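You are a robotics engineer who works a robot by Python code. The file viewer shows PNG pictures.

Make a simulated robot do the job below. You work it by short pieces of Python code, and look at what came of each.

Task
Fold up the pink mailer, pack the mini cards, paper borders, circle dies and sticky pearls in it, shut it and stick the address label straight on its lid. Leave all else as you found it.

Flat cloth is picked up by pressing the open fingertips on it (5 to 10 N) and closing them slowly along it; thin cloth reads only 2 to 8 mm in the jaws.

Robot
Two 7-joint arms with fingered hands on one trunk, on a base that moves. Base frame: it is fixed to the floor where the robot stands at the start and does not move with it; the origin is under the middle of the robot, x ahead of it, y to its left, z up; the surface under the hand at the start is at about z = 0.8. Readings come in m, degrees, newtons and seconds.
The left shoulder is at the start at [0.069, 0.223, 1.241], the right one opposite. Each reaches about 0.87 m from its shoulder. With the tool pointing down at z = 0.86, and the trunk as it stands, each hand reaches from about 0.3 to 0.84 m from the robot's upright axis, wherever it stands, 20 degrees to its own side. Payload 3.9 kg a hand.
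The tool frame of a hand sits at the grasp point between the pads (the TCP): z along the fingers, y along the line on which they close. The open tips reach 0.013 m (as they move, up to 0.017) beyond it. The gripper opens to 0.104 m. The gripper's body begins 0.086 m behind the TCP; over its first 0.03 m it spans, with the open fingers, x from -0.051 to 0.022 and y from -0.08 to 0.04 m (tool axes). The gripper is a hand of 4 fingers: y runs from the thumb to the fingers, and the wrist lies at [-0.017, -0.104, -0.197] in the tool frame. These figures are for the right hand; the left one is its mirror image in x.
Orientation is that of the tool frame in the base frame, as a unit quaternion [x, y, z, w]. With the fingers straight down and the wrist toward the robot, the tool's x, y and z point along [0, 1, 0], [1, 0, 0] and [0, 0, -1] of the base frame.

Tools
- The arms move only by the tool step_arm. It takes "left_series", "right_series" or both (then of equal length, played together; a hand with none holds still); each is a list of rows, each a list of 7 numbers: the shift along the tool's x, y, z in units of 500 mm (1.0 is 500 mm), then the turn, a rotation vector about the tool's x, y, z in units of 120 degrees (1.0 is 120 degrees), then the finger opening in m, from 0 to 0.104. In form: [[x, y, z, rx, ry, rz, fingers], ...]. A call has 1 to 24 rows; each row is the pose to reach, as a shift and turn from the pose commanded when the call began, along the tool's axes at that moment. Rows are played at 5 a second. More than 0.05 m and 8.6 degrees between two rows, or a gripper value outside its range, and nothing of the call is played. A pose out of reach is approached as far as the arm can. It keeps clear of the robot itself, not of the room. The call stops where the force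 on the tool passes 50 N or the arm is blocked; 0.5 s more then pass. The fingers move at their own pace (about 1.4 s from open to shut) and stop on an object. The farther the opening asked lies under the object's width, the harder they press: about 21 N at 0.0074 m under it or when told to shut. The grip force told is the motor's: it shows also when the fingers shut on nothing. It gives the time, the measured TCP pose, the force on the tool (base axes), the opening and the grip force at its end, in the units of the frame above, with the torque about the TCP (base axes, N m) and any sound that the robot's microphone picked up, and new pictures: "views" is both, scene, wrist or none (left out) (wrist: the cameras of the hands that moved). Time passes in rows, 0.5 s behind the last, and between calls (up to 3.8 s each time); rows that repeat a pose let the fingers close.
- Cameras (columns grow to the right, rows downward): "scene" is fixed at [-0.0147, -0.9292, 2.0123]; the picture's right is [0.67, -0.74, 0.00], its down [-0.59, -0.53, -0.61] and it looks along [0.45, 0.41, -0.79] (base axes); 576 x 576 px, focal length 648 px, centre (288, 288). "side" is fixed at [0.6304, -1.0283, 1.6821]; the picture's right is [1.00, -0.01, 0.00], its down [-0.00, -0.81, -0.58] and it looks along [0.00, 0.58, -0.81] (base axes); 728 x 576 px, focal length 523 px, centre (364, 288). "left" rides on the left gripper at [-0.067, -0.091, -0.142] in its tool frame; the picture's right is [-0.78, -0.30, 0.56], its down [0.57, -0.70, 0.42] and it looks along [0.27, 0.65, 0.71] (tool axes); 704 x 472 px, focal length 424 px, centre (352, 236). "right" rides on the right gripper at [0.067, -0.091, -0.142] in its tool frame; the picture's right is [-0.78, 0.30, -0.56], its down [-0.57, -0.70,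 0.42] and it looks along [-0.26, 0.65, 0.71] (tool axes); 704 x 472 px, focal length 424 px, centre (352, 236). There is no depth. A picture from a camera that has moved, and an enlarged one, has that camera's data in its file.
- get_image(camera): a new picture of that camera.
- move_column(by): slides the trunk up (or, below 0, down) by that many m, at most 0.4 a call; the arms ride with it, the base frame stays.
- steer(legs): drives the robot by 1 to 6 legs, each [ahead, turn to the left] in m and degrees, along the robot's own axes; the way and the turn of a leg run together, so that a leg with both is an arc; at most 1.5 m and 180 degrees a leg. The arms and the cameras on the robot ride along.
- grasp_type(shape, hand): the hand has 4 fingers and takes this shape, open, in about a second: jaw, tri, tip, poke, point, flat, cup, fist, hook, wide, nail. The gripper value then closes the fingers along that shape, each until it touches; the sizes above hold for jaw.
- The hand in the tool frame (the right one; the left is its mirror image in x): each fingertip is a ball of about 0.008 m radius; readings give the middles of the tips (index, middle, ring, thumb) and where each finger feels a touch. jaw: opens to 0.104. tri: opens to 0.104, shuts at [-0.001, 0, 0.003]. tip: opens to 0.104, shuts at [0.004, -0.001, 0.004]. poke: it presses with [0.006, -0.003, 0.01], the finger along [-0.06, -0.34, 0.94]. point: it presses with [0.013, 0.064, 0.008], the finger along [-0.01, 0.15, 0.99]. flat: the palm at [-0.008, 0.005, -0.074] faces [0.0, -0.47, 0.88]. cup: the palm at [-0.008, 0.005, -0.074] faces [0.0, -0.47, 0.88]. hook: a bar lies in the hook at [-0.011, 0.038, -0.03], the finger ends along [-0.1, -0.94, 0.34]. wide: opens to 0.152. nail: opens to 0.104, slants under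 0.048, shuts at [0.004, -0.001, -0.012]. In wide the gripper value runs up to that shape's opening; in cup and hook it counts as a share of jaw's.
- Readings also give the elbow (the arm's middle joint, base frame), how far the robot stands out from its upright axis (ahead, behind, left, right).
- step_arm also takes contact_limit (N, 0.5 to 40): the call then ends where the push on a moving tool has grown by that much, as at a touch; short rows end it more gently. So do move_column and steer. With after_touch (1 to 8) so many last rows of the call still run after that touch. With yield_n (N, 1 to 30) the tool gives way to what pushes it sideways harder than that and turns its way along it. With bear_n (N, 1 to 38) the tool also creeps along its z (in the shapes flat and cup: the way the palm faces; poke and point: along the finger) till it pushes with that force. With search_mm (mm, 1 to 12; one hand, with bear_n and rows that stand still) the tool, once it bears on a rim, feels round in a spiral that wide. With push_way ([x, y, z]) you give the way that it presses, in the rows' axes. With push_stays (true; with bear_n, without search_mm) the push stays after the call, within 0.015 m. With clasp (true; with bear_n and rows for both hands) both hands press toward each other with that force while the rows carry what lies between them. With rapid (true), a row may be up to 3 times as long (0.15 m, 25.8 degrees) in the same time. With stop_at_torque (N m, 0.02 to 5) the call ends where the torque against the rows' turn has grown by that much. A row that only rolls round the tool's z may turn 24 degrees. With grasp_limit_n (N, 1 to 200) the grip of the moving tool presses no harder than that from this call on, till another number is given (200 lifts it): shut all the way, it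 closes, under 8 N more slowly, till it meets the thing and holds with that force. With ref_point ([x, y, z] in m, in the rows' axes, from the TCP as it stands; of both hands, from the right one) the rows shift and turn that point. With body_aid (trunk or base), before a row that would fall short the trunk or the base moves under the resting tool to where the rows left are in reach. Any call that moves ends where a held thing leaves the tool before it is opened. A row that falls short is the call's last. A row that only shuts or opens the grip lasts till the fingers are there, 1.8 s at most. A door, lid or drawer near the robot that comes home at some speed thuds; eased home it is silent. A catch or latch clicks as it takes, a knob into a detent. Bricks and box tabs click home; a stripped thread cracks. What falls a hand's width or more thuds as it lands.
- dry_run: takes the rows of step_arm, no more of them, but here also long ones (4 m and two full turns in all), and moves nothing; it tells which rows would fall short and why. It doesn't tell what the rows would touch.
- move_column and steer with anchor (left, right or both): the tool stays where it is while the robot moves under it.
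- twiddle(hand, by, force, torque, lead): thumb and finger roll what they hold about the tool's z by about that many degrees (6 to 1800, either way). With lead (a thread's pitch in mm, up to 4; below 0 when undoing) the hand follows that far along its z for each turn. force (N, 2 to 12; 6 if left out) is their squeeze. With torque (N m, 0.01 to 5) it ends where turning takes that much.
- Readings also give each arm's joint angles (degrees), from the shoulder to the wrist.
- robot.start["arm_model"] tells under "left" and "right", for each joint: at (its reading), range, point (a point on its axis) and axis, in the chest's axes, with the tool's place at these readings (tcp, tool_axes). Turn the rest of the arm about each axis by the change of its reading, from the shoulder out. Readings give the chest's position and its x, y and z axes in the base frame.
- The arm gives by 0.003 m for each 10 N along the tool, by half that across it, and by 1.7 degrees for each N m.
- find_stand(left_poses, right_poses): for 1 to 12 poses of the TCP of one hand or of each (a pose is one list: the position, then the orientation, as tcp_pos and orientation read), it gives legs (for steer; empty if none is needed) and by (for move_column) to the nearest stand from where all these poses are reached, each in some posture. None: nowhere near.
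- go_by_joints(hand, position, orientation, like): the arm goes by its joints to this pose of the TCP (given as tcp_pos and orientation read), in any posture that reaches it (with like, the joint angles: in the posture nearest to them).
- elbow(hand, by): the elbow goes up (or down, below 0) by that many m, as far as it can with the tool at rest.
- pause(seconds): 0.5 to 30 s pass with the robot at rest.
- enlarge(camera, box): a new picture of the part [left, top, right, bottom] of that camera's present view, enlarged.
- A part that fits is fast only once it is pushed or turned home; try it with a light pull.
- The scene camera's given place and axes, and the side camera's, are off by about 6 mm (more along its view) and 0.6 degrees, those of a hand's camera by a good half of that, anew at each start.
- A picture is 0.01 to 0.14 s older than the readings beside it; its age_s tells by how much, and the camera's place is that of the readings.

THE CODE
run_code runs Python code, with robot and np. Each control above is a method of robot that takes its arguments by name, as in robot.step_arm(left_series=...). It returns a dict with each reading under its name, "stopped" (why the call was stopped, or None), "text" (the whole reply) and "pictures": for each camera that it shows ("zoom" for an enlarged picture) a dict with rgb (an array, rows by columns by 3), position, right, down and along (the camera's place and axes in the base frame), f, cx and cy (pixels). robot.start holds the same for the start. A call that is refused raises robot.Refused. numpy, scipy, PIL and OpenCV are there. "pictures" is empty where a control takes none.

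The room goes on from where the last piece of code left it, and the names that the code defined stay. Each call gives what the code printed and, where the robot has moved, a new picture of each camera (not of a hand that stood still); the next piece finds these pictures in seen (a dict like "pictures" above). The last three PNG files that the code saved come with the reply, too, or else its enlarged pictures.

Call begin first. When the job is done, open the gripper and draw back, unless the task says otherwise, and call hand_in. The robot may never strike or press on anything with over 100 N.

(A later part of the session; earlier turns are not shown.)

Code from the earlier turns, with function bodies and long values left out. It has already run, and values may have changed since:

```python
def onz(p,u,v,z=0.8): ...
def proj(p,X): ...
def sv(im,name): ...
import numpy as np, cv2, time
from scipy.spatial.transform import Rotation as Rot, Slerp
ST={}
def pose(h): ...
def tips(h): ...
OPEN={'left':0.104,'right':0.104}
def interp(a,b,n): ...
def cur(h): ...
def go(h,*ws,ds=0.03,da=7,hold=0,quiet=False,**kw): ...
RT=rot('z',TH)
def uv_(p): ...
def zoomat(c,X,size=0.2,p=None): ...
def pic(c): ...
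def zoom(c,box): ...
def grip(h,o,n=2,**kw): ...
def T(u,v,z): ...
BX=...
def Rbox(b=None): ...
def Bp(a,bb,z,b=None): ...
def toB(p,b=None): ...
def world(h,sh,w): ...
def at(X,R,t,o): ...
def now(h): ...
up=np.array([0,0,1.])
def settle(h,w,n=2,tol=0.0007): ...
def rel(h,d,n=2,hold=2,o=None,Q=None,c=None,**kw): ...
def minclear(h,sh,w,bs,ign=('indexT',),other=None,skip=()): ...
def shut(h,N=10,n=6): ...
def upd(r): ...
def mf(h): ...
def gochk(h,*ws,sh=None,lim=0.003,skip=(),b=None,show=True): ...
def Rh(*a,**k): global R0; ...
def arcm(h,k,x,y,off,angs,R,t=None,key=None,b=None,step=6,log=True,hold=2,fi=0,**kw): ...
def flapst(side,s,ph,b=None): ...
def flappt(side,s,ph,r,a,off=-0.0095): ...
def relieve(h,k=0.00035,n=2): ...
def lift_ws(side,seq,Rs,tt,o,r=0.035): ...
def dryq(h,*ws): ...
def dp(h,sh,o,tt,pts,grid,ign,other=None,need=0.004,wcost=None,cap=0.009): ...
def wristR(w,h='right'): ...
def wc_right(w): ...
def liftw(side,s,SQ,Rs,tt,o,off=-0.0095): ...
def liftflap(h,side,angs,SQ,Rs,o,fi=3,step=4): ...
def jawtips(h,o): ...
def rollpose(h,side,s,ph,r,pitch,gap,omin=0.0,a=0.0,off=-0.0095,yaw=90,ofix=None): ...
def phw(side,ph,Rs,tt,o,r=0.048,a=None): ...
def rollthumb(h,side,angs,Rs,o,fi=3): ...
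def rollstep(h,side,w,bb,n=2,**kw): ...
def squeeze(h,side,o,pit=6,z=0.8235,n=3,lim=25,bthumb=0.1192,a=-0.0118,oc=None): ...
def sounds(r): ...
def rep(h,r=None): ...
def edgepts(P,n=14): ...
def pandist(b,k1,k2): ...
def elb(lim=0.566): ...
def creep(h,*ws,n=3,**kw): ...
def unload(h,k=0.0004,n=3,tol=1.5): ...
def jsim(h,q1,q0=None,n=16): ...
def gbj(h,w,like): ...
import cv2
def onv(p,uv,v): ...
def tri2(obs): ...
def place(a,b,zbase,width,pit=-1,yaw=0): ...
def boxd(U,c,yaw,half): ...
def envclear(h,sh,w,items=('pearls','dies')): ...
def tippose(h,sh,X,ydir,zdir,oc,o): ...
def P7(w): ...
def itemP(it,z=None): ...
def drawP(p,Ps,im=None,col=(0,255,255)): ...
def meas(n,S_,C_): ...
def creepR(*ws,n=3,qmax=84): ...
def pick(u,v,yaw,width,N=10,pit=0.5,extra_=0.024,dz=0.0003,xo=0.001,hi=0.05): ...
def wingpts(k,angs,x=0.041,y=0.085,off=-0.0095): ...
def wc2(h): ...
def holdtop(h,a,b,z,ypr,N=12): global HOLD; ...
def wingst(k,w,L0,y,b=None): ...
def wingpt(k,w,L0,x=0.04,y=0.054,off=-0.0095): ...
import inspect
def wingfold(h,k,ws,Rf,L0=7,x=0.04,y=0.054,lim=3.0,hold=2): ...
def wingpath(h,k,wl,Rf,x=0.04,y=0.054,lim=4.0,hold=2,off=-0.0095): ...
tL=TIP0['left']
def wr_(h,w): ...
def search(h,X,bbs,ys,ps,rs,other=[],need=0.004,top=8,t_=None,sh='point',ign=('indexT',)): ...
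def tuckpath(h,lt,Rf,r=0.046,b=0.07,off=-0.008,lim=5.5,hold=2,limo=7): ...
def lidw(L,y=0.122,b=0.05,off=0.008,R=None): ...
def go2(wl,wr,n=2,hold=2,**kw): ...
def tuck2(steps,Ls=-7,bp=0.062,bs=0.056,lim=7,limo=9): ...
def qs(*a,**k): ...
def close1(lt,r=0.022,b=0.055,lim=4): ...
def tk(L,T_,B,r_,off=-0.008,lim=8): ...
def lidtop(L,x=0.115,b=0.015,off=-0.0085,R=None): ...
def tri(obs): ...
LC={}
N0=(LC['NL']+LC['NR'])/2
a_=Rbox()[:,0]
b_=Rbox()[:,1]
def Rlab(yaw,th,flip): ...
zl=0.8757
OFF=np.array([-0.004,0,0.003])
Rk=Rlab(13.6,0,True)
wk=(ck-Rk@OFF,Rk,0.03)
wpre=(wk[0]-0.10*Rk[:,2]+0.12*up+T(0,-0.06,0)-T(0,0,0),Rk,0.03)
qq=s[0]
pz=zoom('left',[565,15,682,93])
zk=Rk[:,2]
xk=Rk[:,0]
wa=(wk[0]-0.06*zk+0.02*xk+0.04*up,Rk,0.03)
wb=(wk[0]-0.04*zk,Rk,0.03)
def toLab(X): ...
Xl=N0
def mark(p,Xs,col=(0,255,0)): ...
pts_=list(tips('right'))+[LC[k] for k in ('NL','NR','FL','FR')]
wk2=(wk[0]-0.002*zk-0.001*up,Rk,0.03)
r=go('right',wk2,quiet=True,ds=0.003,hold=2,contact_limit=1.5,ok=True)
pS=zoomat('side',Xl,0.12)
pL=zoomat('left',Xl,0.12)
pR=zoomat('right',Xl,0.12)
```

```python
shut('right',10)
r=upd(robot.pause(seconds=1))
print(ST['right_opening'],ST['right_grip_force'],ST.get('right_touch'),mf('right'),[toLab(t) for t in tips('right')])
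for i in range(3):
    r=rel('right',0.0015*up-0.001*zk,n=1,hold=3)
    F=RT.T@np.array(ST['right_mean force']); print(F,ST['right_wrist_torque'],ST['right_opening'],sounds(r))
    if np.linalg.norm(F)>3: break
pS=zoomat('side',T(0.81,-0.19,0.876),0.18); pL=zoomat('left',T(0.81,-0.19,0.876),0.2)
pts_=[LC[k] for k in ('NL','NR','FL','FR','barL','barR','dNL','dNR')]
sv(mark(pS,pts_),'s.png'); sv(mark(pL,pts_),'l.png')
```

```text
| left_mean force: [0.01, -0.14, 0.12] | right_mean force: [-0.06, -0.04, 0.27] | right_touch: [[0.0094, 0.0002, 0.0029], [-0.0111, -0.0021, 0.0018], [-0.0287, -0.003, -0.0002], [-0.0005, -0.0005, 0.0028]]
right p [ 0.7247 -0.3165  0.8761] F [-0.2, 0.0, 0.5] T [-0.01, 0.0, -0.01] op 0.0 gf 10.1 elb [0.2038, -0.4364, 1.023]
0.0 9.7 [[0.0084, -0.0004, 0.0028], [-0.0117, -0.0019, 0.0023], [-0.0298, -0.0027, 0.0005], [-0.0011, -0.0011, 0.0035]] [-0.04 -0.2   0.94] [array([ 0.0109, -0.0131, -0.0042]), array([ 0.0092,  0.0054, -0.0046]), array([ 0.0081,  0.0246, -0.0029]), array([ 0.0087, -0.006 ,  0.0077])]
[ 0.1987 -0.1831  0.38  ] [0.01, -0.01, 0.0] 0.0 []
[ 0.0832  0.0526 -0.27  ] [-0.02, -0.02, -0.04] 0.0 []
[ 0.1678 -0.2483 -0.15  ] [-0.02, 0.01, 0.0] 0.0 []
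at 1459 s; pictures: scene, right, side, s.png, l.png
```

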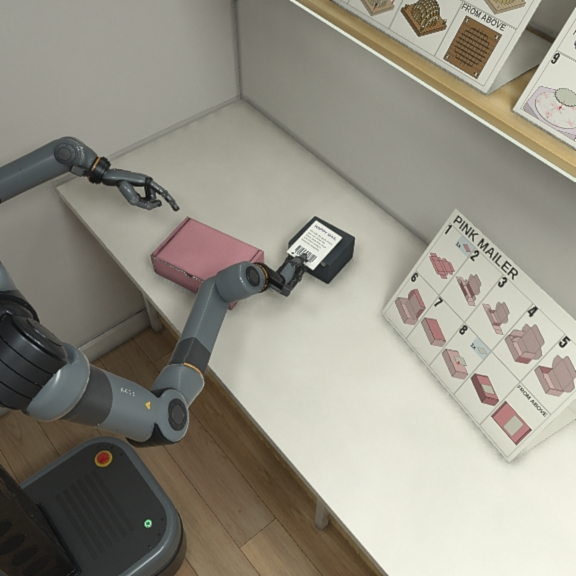

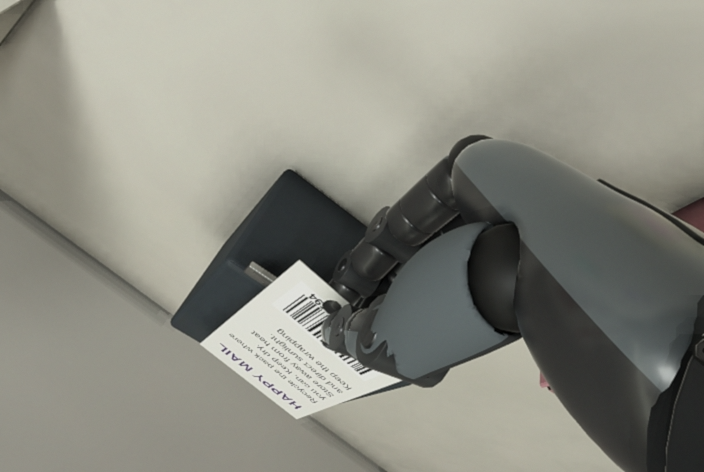

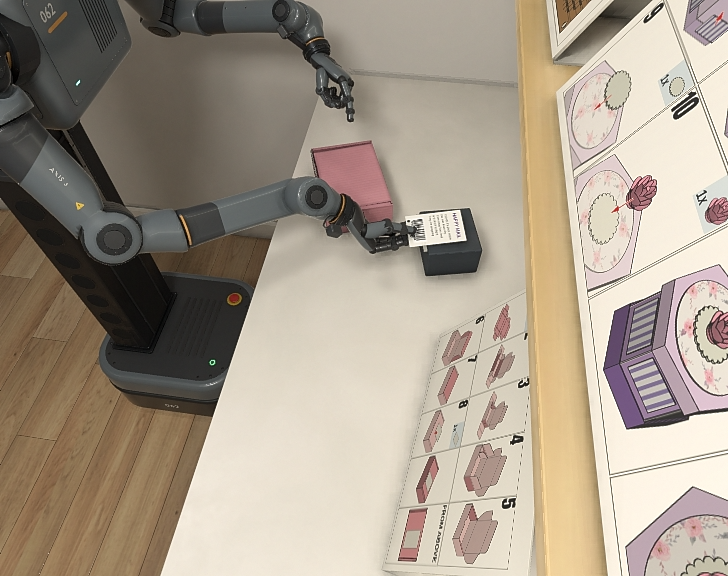

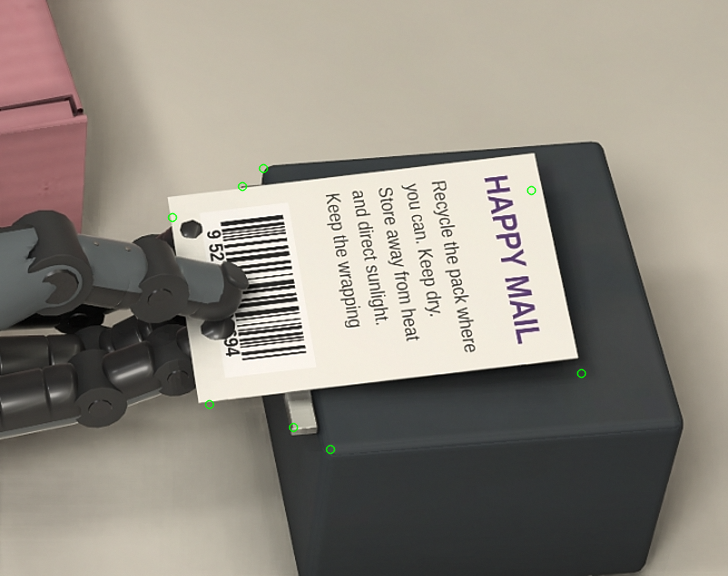

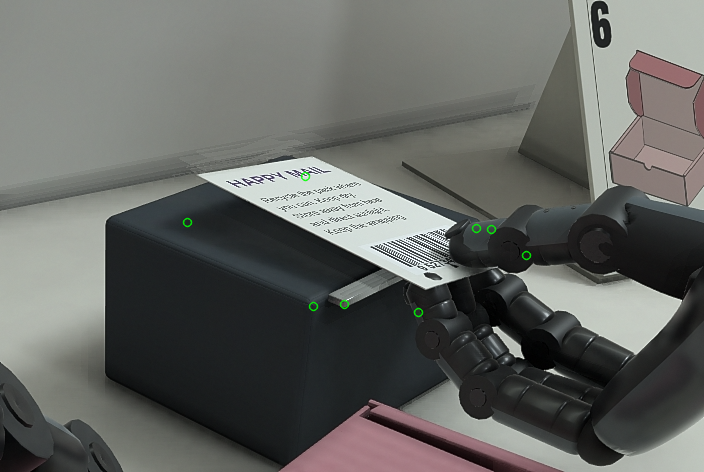

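```python
rel('right',0.03*up-0.01*zk,n=4,hold=1)
shut('right',5)
p_,R_=pose('right')
w1=(p_+0.04*up-0.06*zk,R_,0.0)
Rq=Rlab(BX['yaw'],20,True); cq=Bp(0.057,-0.019,0.8692)-Rq[:,2]*(0.113-0.0100); wq=(cq-Rq@OFF,Rq,0.0)
w2=(wq[0]+0.06*up,Rq,0.0)
print(dryq('right',w1,w2,wq)); print(OPEN)
gochk('right',w1,w2,lim=0.002)
go('right',w1,quiet=True,ds=0.015); print(ST['right_joint angles'])
for x in interp(cur('right'),w2,4):
    go('right',x,quiet=True,ds=0.015,da=4); print(ST['right_joint angles'],ST['right_grip_force'])
r=upd(robot.pause(seconds=1))
Xl=pose('right')[0]+0.045*pose('right')[1][:,2]
pS=zoomat('side',Xl,0.2); pL=zoomat('left',Xl,0.2); pC=zoomat('scene',Xl,0.22); pR=pic('right')
sv(pS['rgb'],'s.png'); sv(pL['rgb'],'l.png'); sv(pC['rgb'],'c.png')
```

```text
| left_mean force: [0.06, -0.07, 0.0] | right_mean force: [0.2, -0.1, -0.08] | right_touch: [[0.0079, -0.001, 0.0043], -, [-0.0293, -0.0044, -0.0009], [-0.0015, -0.0005, 0.0023]]
right p [ 0.7122 -0.3138  0.9088] F [0.4, -0.2, 0.4] T [0.0, -0.02, 0.04] op 0.0 gf 5.0 elb [0.1935, -0.4521, 1.0249]
(True, 'dry right every row is in reach')
{'left': np.float64(0.104), 'right': 0.0}
path clearance right 11.2 ('DISP', 'middle3')
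[13.3, 24.3, -41.4, 102.0, -6.6, -52.1, -136.4]
[14.1, 21.9, -44.3, 106.6, -4.7, -62.0, -137.8] 5.4
[15.5, 19.4, -48.0, 109.6, -3.3, -70.7, -138.1] 5.4
[17.4, 14.7, -50.9, 110.4, -1.9, -79.3, -138.4] 5.3
[21.7, 12.2, -55.0, 111.1, 2.1, -87.6, -134.8] 5.5
at 1469 s; pictures: scene, right, side, s.png, l.png, c.png
```

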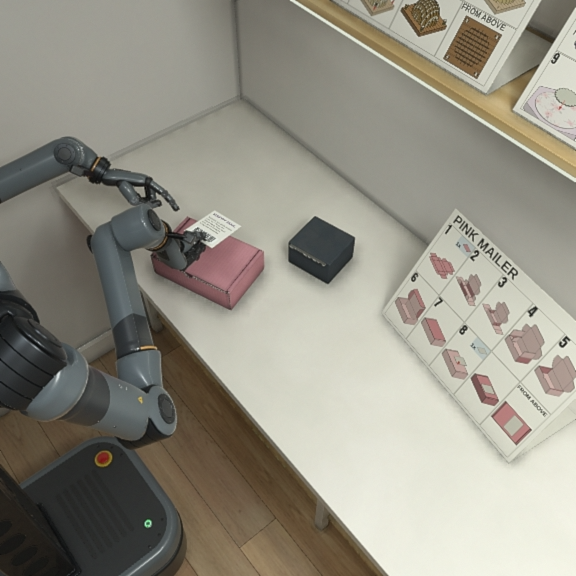

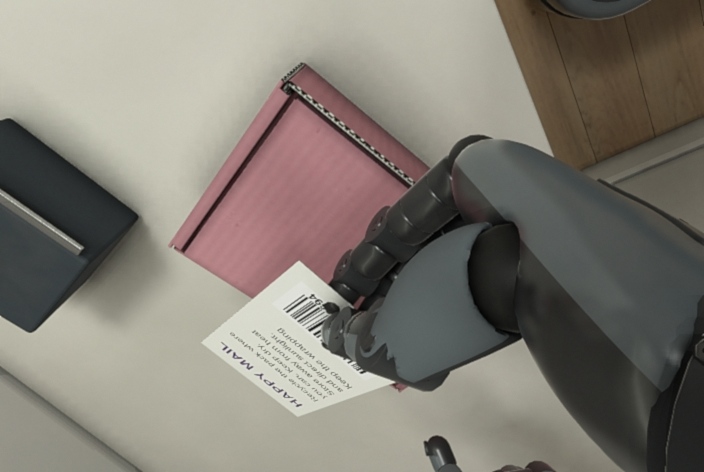

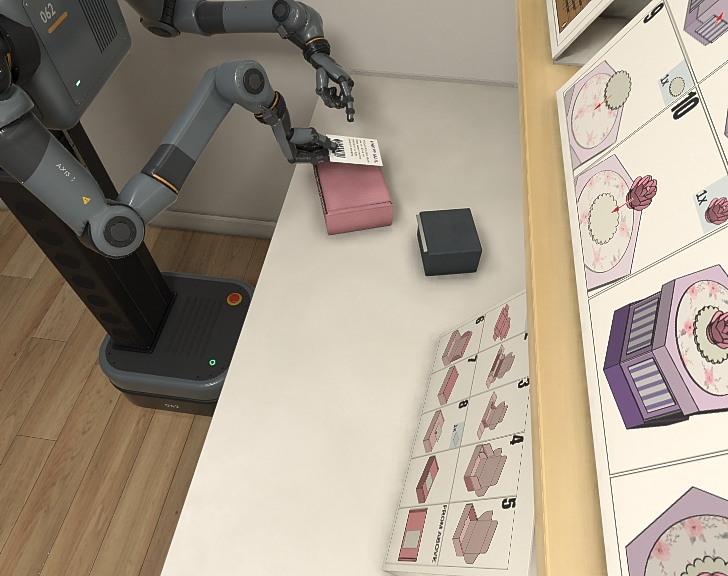

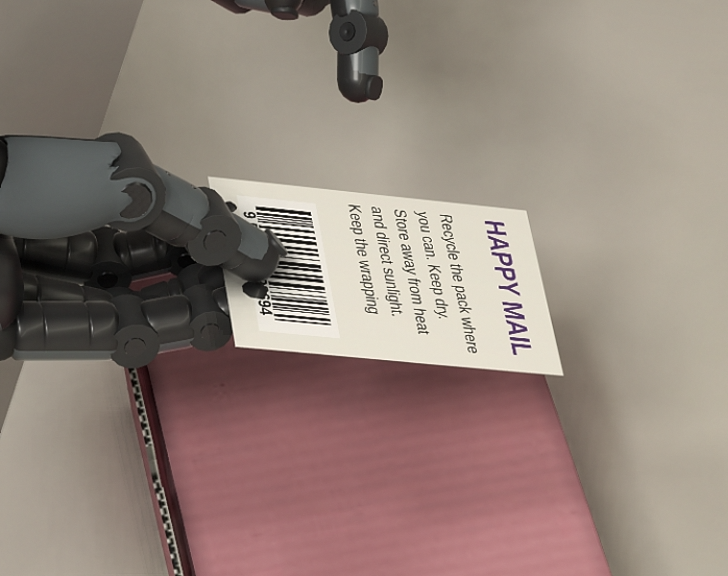

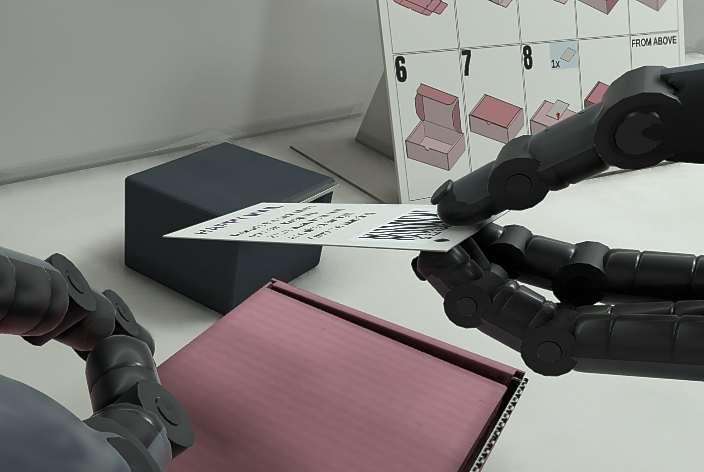

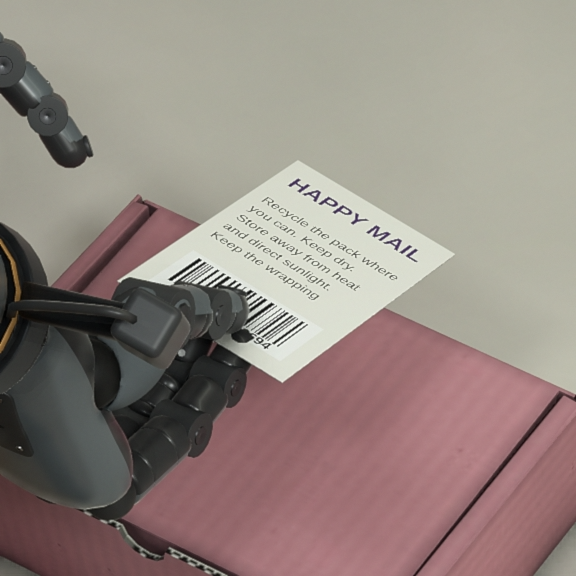

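```python
def fitlab(obs,X0=None):
    # obs: list of (pic,corner name,(c,r)); rigid 0.1135 x 0.0762 plate
    loc={'NL':(-1,1),'NR':(-1,-1),'FL':(1,1),'FR':(1,-1)}
    from scipy.optimize import least_squares
    def corners(x):
        R=Rbox()@Rot.from_rotvec(x[3:]).as_matrix()
        return {k:x[:3]+R@np.array([v[0]*0.0567,v[1]*0.0381,0]) for k,v in loc.items()},R
    def f(x):
        C,_=corners(x); out=[]
        for p,k,uv in obs:
            d=np.linalg.norm(C[k]-np.array(p['position'])); out+=list((proj(p,C[k])-np.array(uv))*d/p['f']*1000)
        return out
    s=least_squares(f,np.r_[Bp(0,-0.019,0.9) if X0 is None else X0,0,0.1,0],x_scale=[.001]*3+[.02]*3)
    C,R=corners(s.x); Rb=Rbox().T@R
    print('centre',toB(s.x[:3]),'yaw(long) %.2f yaw(far edge) %.2f  pitch down %.1f  left up %.1f'%(np.degrees(np.arctan2(Rb[1,0],Rb[0,0])),np.degrees(np.arctan2(-Rb[0,1],Rb[1,1])),-np.degrees(np.arcsin(Rb[2,0])),np.degrees(np.arcsin(Rb[2,1]))),'res',np.round(s.fun,1))
    for k in C: print('  ',k,toB(C[k]))
    return s.x[:3],R
obs=[(pS,'NL',(208,177)),(pL,'NL',(446,251)),(pC,'NL',(119,281)),(pS,'NR',(236,347)),(pC,'NR',(282,382)),(pS,'FL',(527,211)),(pL,'FL',(164,236)),(pC,'FL',(298,160)),(pS,'FR',(563,375)),(pL,'FR',(275,203)),(pC,'FR',(455,254))]
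cL,RL_=fitlab(obs)
print('with right cam'); _=fitlab(obs+[(pR,'NR',(299,261)),(pR,'FL',(298,416)),(pR,'FR',(202,342))])
p0,R0_=w2[0],w2[1]
print('cmd vs read',pose('right')[0]-p0,Rot.from_matrix(R0_.T@pose('right')[1]).as_rotvec()*57.3)
cT=R0_.T@(cL-p0); RTl=R0_.T@RL_
print('label in tool',cT,Rot.from_matrix(RTl).as_euler('xyz',degrees=True))
def labpose(th,dz=0.0,a=0.0575,b=-0.019,yaw=0.0,roll=0.0,o=0.0):
    Rl=Rbox()@Rot.from_euler('ZYX',[yaw,th,roll],degrees=True).as_matrix()
    c=Bp(a,b,0.8695+dz)-0.0567*Rl[:,0]
    R=Rl@RTl.T
    return (c-R@cT,R,o)
for th in (10,12,14,16,18,20):
    w=labpose(th); print(th,minclear('right','jaw',w,[BX],(),[]),minclear('right','jaw',(w[0],w[1],0.008),[BX],(),[]),wr_('right',w))
```

```text
centre [ 0.0063 -0.0222  0.9553] yaw(long) -1.74 yaw(far edge) -3.50  pitch down 15.7  left up 6.2 res [-0.3 -0.7  0.3  0.1 -0.5  0.2 -1.2 -0.8 -0.1  0.6 -0.3  0.   1.1 -0.4  0.9  0.6 -0.5  0.4 -4.2 -0.9  1.1  1. ]
   NL [-0.0459  0.0173  0.9748]
   NR [-0.0506 -0.0583  0.9665]
   FL [0.0632 0.014  0.9441]
   FR [ 0.0586 -0.0617  0.9358]
with right cam
centre [ 0.0064 -0.0226  0.9554] yaw(long) -1.67 yaw(far edge) -3.41  pitch down 15.8  left up 6.1 res [-0.2 -0.5  0.5 -0.2 -0.1  0.2 -0.9 -0.7  0.4  0.5 -0.3  0.4  1.3 -0.4  1.2  0.9 -0.4  0.7 -4.  -1.1  1.4  1.1  1.4  0.4  0.9  0.6 -0.1  0.2]
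   NL [-0.0459  0.0168  0.9749]
   NR [-0.0504 -0.0589  0.9668]
   FL [0.0631 0.0136 0.944 ]
   FR [ 0.0586 -0.062   0.9358]
cmd vs read [ 0.0012 -0.0028  0.0016] [-0.2895 -0.0075  0.2754]
label in tool [-0.0008 -0.0072  0.0495] [165.7172 -85.3854 -68.7102]
10 (-0.009310192636209342, 'F', 'middle2') (-0.009088439641604398, 'F', 'middle2') [ 0.4067 -0.1106  1.0322]
12 (-0.009296192444437626, 'F', 'middle2') (-0.008825356560735244, 'F', 'middle2') [ 0.4122 -0.1086  1.0416]
14 (-0.004929077613915435, 'F', 'middle2') (-0.007894898972022736, 'F', 'middle2') [ 0.418  -0.1065  1.0507]
16 (-0.00036461261540658534, 'F', 'middle2') (-0.003564736957446346, 'F', 'middle2') [ 0.4241 -0.1043  1.0597]
18 (0.0040806942565866314, 'F', 'middle2') (0.0009924887681466675, 'F', 'middle2') [ 0.4304 -0.1019  1.0684]
20 (0.00841804617006627, 'F', 'middle2') (0.005575033355934801, 'F', 'middle2') [ 0.4371 -0.0995  1.0768]
at 1469 s; pictures: none, as the robot has not moved
```

```python
w=labpose(20,dz=0.012)
gochk('right',(w[0]+0.03*up,w[1],0.0),w,lim=0.003)
go('right',(w[0]+0.03*up,w[1],0.0),quiet=True,ds=0.01,da=3,hold=1)
go('right',w,quiet=True,ds=0.008,hold=3)
print(ST['right_joint angles'],mf('right'))
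Xl=Bp(0.0,-0.019,0.89)
pS=zoomat('side',Xl,0.2); pL=zoomat('left',Xl,0.2); pC=zoomat('scene',Xl,0.24); pR=pic('right')
sv(pS['rgb'],'s.png'); sv(pL['rgb'],'l.png'); sv(pC['rgb'],'c.png')
```

```text
path clearance right 20.1 ('F', 'middle2')
[23.2, 13.2, -59.5, 104.2, 2.7, -85.6, -136.9] [ 0.07 -0.13 -0.2 ]
at 1471 s; pictures: scene, right, side, s.png, l.png, c.png
```

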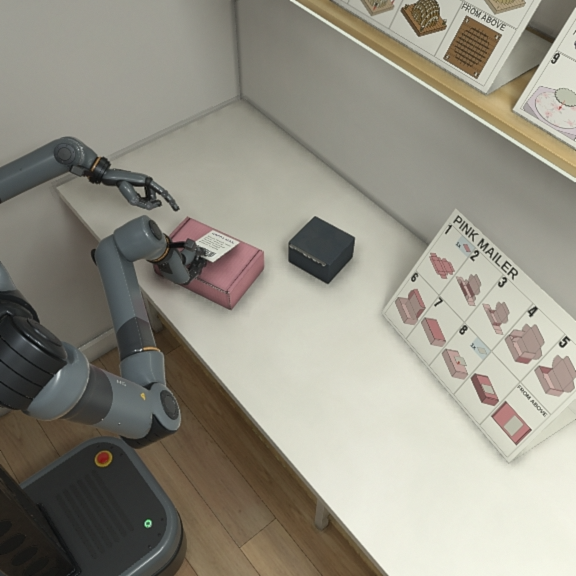

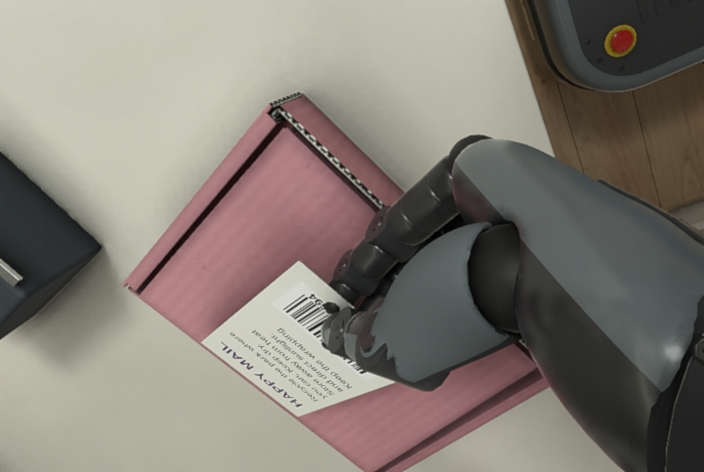

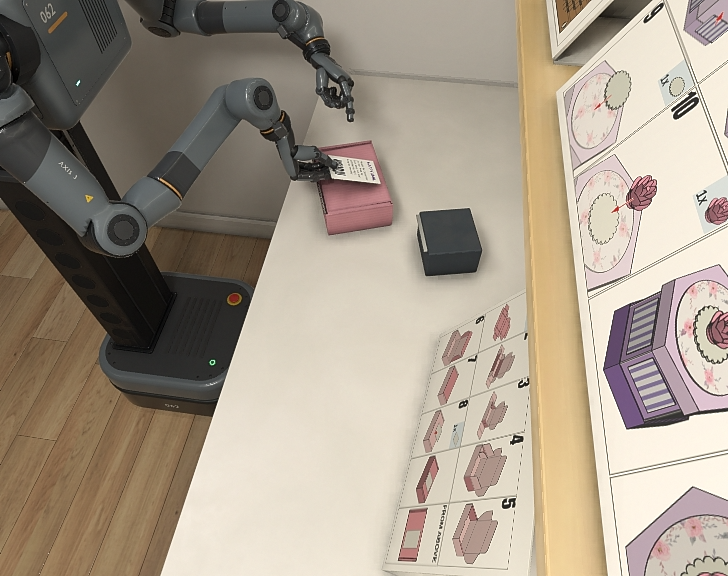

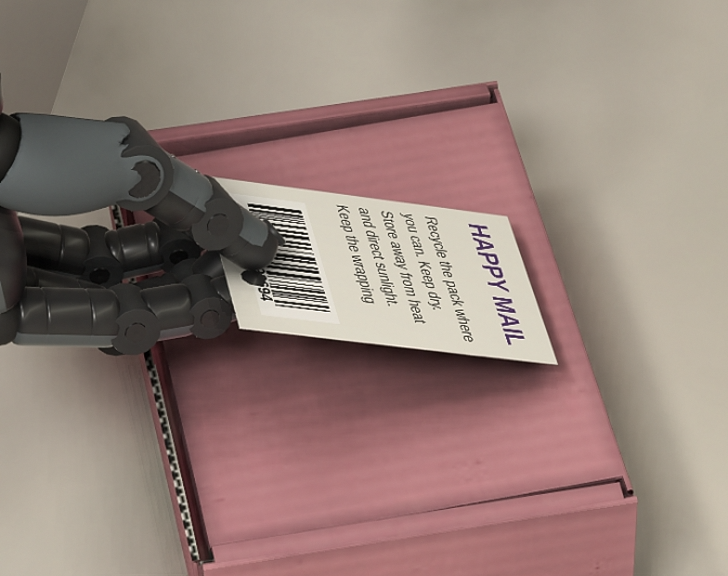

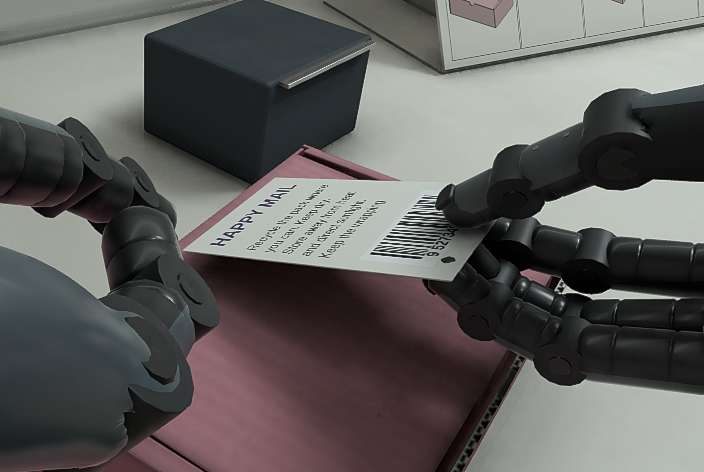

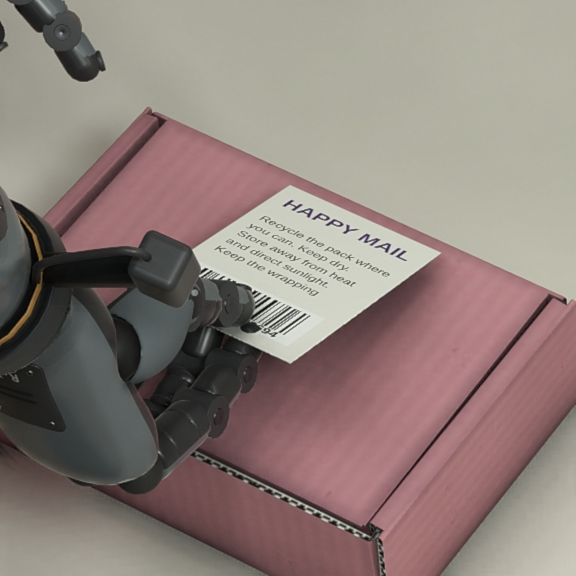

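```python
obs=[(pL,'NL',(452,281)),(pS,'NR',(239,329)),(pC,'NR',(290,363)),(pS,'FL',(508,216)),(pL,'FL',(184,250)),(pC,'FL',(290,185)),(pS,'FR',(557,364)),(pL,'FR',(277,177)),(pC,'FR',(441,252))]
cL,RL_=fitlab(obs)
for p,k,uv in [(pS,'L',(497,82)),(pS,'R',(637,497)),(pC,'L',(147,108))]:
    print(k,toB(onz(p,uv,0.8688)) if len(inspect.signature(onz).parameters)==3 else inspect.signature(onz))
# left pin pose: label plane at touch-down
wdn=labpose(20)
Rl20=Rbox()@Rot.from_euler('ZYX',[0,20,0],degrees=True).as_matrix()
far=Bp(0.0575,-0.019,0.8695)
Xpin=far-0.009*Rl20[:,0]+0.0075*Rl20[:,2]
print('pin',toB(Xpin))
def labclear(w):
    X,r,n=world('left','point',w); d=(X-(far-0.0567*Rl20[:,0]))@Rl20
    q=np.maximum(np.abs(d)-np.array([0.0567,0.0381,0]),0); c=np.linalg.norm(q,axis=1)-r
    m=[(c[i],n[i]) for i in range(len(n)) if n[i]!='indexT']; return min(m)
res=qs('left',Xpin,[BX],(-30,-45,-60,-75),(-30,-15,0,15),(-15,-30,-45),other=[('right','jaw',wdn)],need=0.004)
for x in res[:14]:
    w=at(Xpin,Rh(*x[2]),tL,0.104); print(x,labclear(w))
```

```text
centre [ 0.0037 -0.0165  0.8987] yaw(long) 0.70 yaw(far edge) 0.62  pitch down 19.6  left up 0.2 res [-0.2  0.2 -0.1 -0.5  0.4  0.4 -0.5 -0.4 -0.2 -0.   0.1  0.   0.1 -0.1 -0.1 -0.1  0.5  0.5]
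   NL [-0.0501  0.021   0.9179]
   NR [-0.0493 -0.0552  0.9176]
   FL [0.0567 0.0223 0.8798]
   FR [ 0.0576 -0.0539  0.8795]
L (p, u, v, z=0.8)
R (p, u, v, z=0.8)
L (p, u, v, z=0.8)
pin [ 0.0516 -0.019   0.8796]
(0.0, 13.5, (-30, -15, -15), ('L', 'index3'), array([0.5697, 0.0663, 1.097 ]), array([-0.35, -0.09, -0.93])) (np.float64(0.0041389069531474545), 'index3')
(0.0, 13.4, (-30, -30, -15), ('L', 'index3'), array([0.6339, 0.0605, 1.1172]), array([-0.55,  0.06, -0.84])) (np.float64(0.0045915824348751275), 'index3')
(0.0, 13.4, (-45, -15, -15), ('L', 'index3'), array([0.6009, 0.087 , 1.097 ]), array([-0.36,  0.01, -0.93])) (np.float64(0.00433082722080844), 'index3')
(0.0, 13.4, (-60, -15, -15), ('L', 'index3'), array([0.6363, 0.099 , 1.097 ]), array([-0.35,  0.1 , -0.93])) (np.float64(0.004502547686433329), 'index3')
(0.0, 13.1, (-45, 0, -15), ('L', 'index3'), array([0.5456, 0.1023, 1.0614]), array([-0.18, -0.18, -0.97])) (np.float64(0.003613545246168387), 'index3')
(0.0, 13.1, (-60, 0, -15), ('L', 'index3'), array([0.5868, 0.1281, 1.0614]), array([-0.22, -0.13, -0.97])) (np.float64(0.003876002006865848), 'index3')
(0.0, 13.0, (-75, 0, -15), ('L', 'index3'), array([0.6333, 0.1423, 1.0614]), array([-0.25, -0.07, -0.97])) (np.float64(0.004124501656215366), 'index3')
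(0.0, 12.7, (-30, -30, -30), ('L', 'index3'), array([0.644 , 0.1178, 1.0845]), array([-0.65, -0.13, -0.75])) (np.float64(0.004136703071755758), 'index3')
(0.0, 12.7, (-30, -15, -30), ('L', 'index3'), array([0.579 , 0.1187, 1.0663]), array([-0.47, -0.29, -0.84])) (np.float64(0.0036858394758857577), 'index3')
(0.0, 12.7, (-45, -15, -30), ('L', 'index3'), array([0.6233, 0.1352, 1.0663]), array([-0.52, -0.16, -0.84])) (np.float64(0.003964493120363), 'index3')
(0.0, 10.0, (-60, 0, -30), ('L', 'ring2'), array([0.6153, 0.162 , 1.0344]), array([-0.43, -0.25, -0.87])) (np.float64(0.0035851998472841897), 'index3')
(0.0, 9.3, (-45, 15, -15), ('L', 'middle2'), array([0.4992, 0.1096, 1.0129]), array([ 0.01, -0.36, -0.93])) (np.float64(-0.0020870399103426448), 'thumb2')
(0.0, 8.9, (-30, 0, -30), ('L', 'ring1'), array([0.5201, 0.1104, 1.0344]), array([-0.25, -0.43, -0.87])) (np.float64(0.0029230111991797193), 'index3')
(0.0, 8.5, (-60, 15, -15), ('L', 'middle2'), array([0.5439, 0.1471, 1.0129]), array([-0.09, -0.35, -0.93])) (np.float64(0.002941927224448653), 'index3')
at 1471 s; pictures: none, as the robot has not moved
```

```python
farnow=cL+0.0567*RL_[:,0]
rel('right',-0.003*b_-0.0084*up,n=4,hold=2,Q=Rot.from_rotvec(np.radians(-0.5)*up).as_matrix(),c=farnow)
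print(mf('right'))
Rpin=Rh(-50,-10,-18)
l1=at(Xpin+0.05*up+0.04*b_,Rh(-48,-3,-25),tL,0.104)
l2=at(Xpin+0.016*up,Rpin,tL,0.104)
print(dryq('left',l1,l2),labclear(l1),labclear(l2))
gochk('left',l1,l2,lim=0.006)
creep('left',l1,l2,n=2); settle('left',l2)
print(toB(tips('left')[0]))
pS=zoomat('side',Xl,0.2); pL=pic('left'); pC=zoomat('scene',Xl,0.24); pR=pic('right')
sv(pS['rgb'],'s.png'); sv(pC['rgb'],'c.png')
```

```text
[ 0.04 -0.57  0.33]
(True, 'dry left every row is in reach') (np.float64(0.05085462654140619), 'index3') (np.float64(0.01919250251337349), 'index3')
path clearance left 18.2 ('L', 'indexT')
   elbow [0.168 0.27  1.055] 0.482 [  3.  40.  -9. 111.  71. -62.   5.]
   elbow [0.228 0.262 1.067] 0.478 [ 15.  40. -18. 105.  67. -68.   6.]
   elbow [0.244 0.254 1.068] 0.469 [ 20.  39. -23. 102.  62. -70.   7.]
   elbow [0.273 0.237 1.072] 0.452 [ 25.  36. -28.  97.  59. -72.   8.]
[ 0.0498 -0.018   0.8951]
at 1478 s; pictures: scene, right, left, side, s.png, c.png
```

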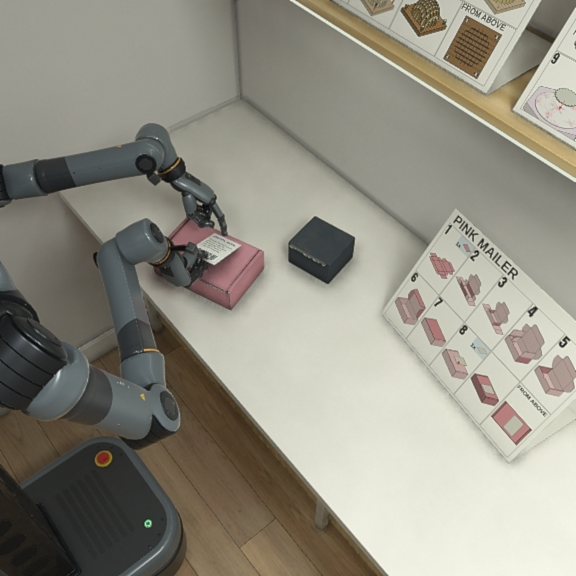

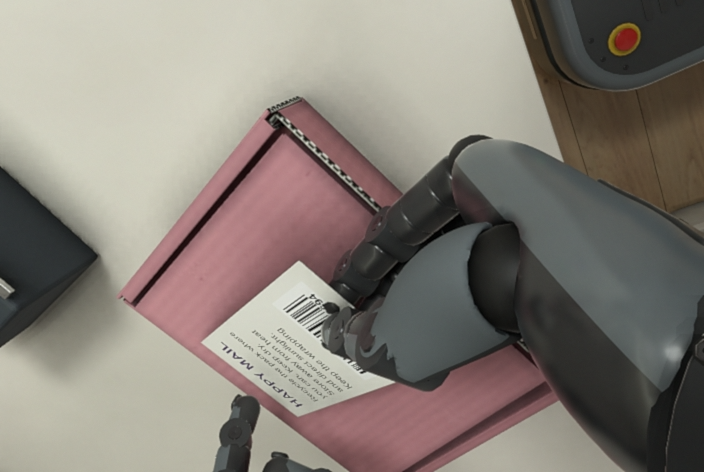

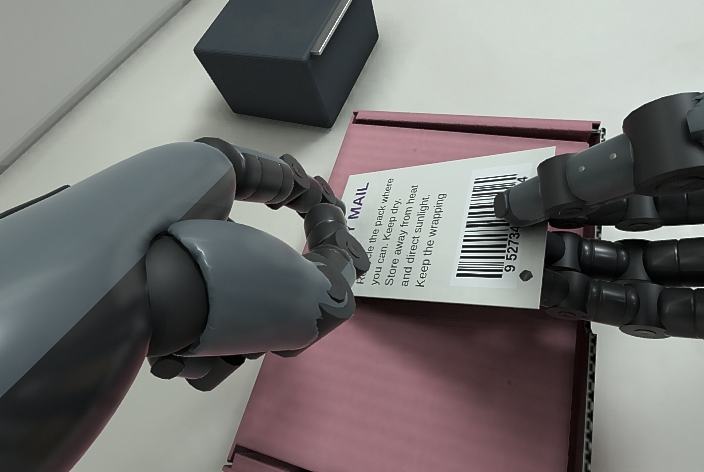

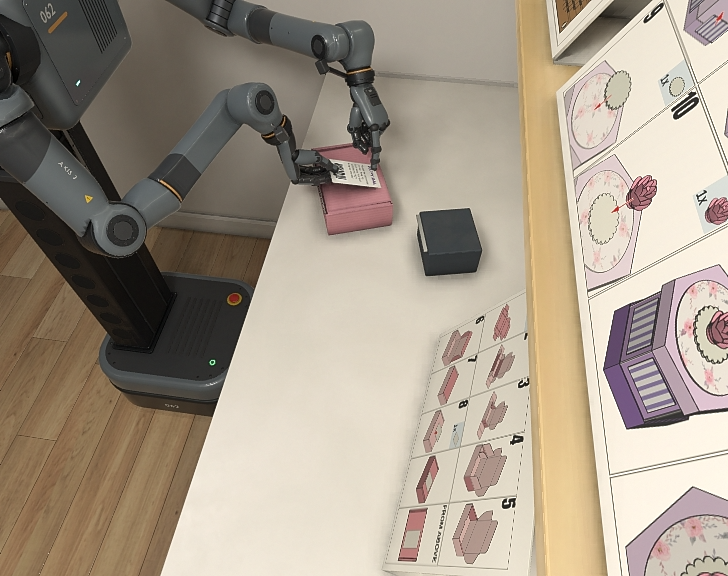

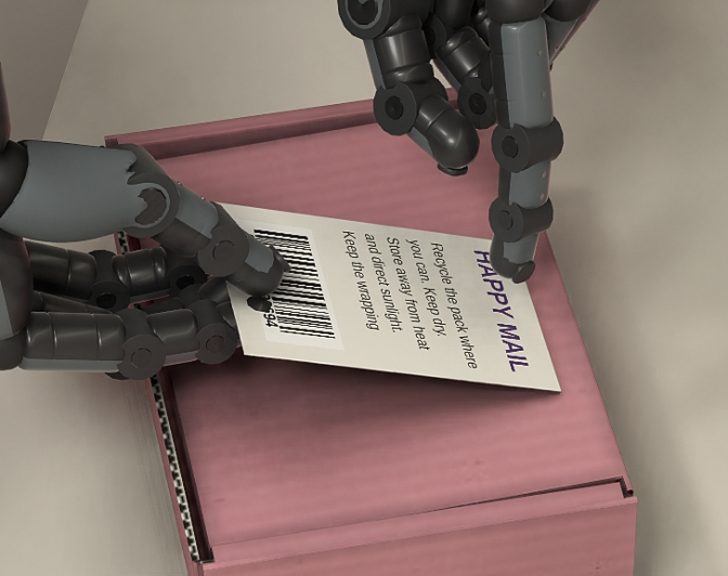

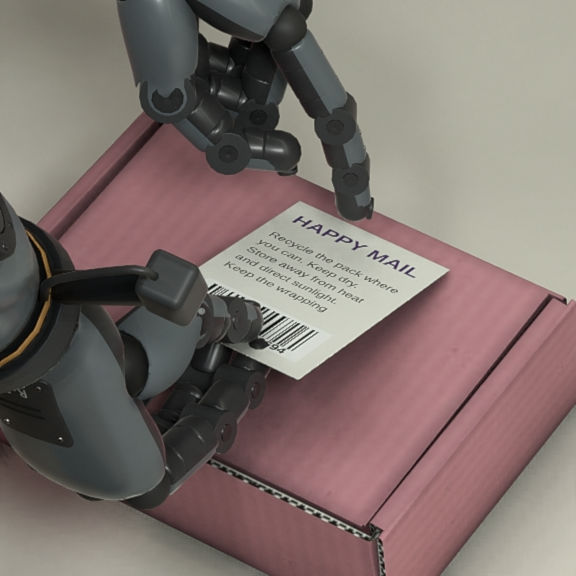

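```python
r=rel('right',-0.0024*up,n=2,hold=3); print(mf('right'),sounds(r))
r=rel('left',-0.011*up+0.001*a_,n=4,hold=2); print(mf('left'),ST.get('left_touch'),toB(tips('left')[0]))
for i in range(9):
    r=rel('left',-0.001*up,n=1,hold=3); F=mf('left')
    print(F,mf('right'),ST.get('left_touch'),toB(tips('left')[0]),sounds(r))
    if F[2]>2.0: break
pS=zoomat('side',Xl,0.2); pC=zoomat('scene',Xl,0.24)
sv(pS['rgb'],'s.png'); sv(pC['rgb'],'c.png')
```

```text
[ 0.26  0.08 -0.22] []
[-0.05 -0.25 -0.32] None [ 0.0506 -0.0169  0.8838]
[0.1  0.15 0.26] [ 0.02 -0.04 -0.07] None [ 0.0508 -0.0172  0.8832] []
[-0.04  0.13 -0.01] [0.07 0.53 0.13] None [ 0.0507 -0.0178  0.8817] []
[ 0.09 -0.12  0.08] [ 0.12  0.14 -0.09] None [ 0.0509 -0.0175  0.8811] []
[ 0.07  0.01 -0.2 ] [ 0.03  0.31 -0.03] None [ 0.0512 -0.0171  0.8805] []
[-0.15 -0.16 -0.14] [ 0.35  0.05 -0.12] None [ 0.0517 -0.0173  0.8787] []
[ 0.27 -0.04  0.61] [ 0.13  0.08 -0.05] None [ 0.052  -0.0174  0.8799] []
[-0.06  0.33  0.43] [-0.01  0.18 -0.18] [[-0.0114, 0.0616, 0.0068], None, None, None] [ 0.0519 -0.0177  0.8791] []
[0.25 0.17 1.07] [ 0.05 -0.45  0.2 ] [[-0.0112, 0.0635, 0.0068], None, None, None] [ 0.0525 -0.0166  0.8766] []
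[0.28 0.32 1.23] [-0.29 -0.11  0.1 ] [[-0.0126, 0.0627, 0.0055], None, None, None] [ 0.0521 -0.0168  0.8766] []
at 1488 s; pictures: scene, left, side, s.png, c.png
```

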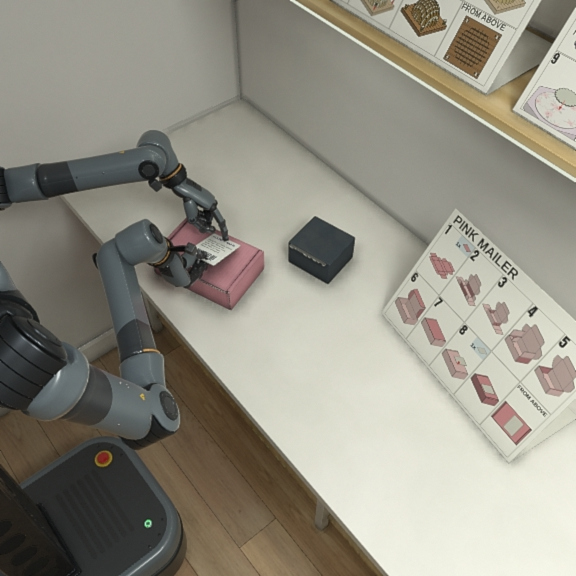

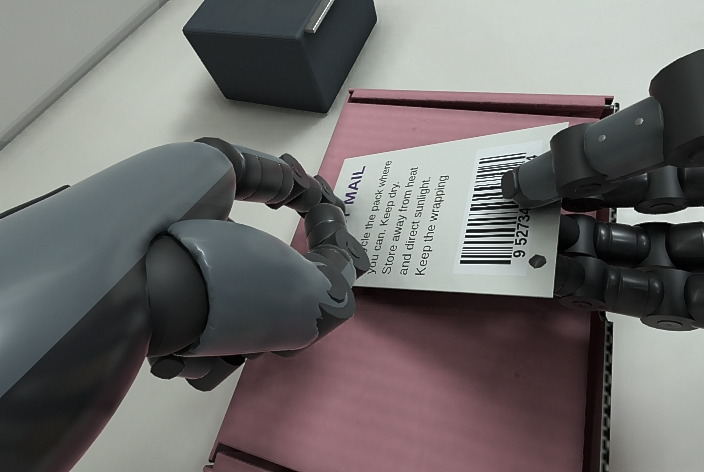

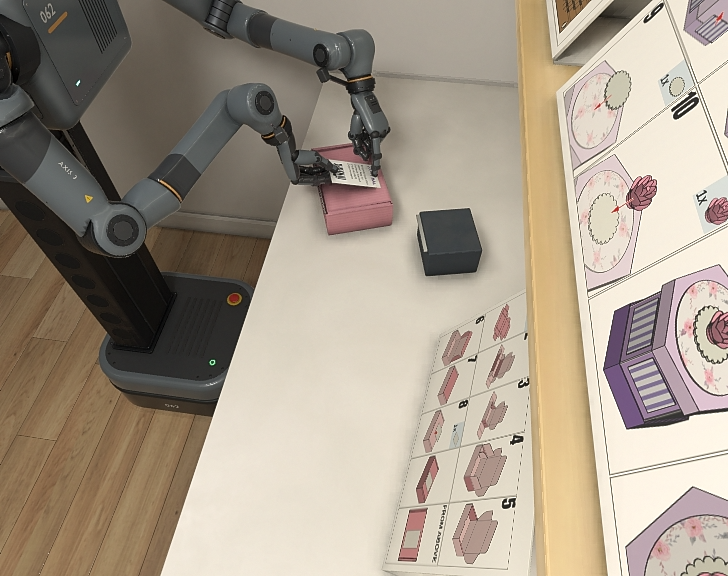

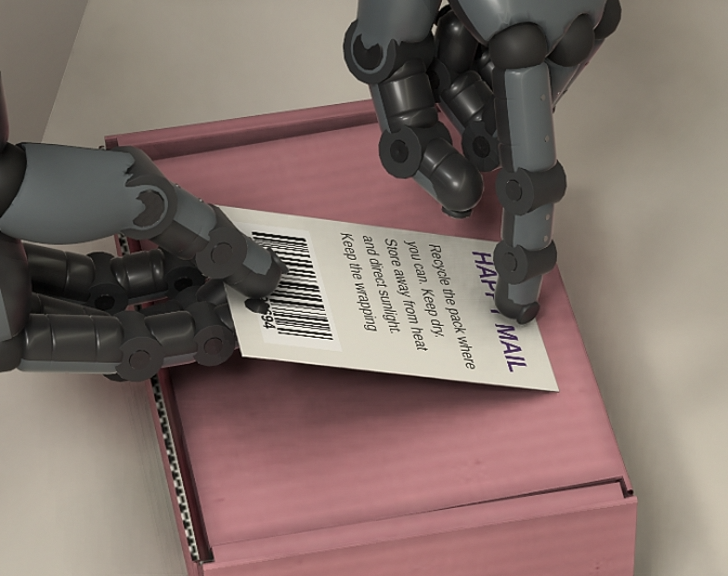

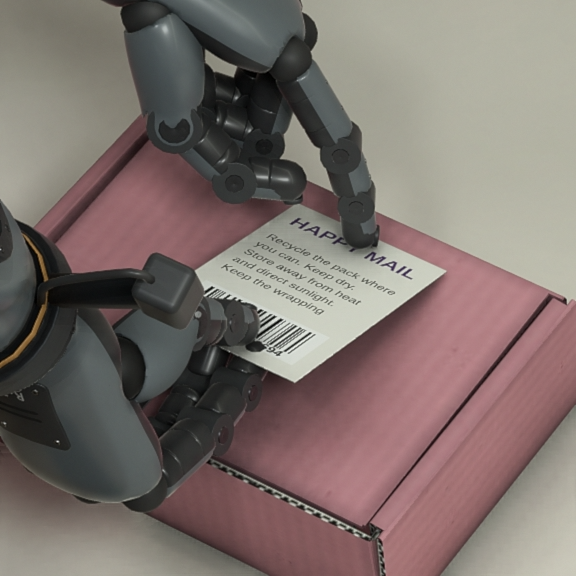

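```python
r=rel('right',0.001*up,n=1,hold=4,o=0.008); print(ST['right_opening'],ST.get('right_touch'),mf('right'),mf('left'),sounds(r),r['stopped'])
pS=zoomat('side',Xl,0.2); sv(pS['rgb'],'s0.png')
r=rel('right',-0.008*a_,n=3,hold=2); print(ST.get('right_touch'),mf('right'),mf('left'),sounds(r),r['stopped'])
pS=zoomat('side',Xl,0.2); pC=zoomat('scene',Xl,0.24)
sv(pS['rgb'],'s.png'); sv(pC['rgb'],'c.png')
```

```text
0.0061 None [-0.03 -0.04  0.05] [ 0.23 -0.04  1.24] [] None
None [-0.12 -0.45  0.05] [0.24 0.13 0.69] [] None
at 1491 s; pictures: scene, right, left, side, s0.png, s.png, c.png
```

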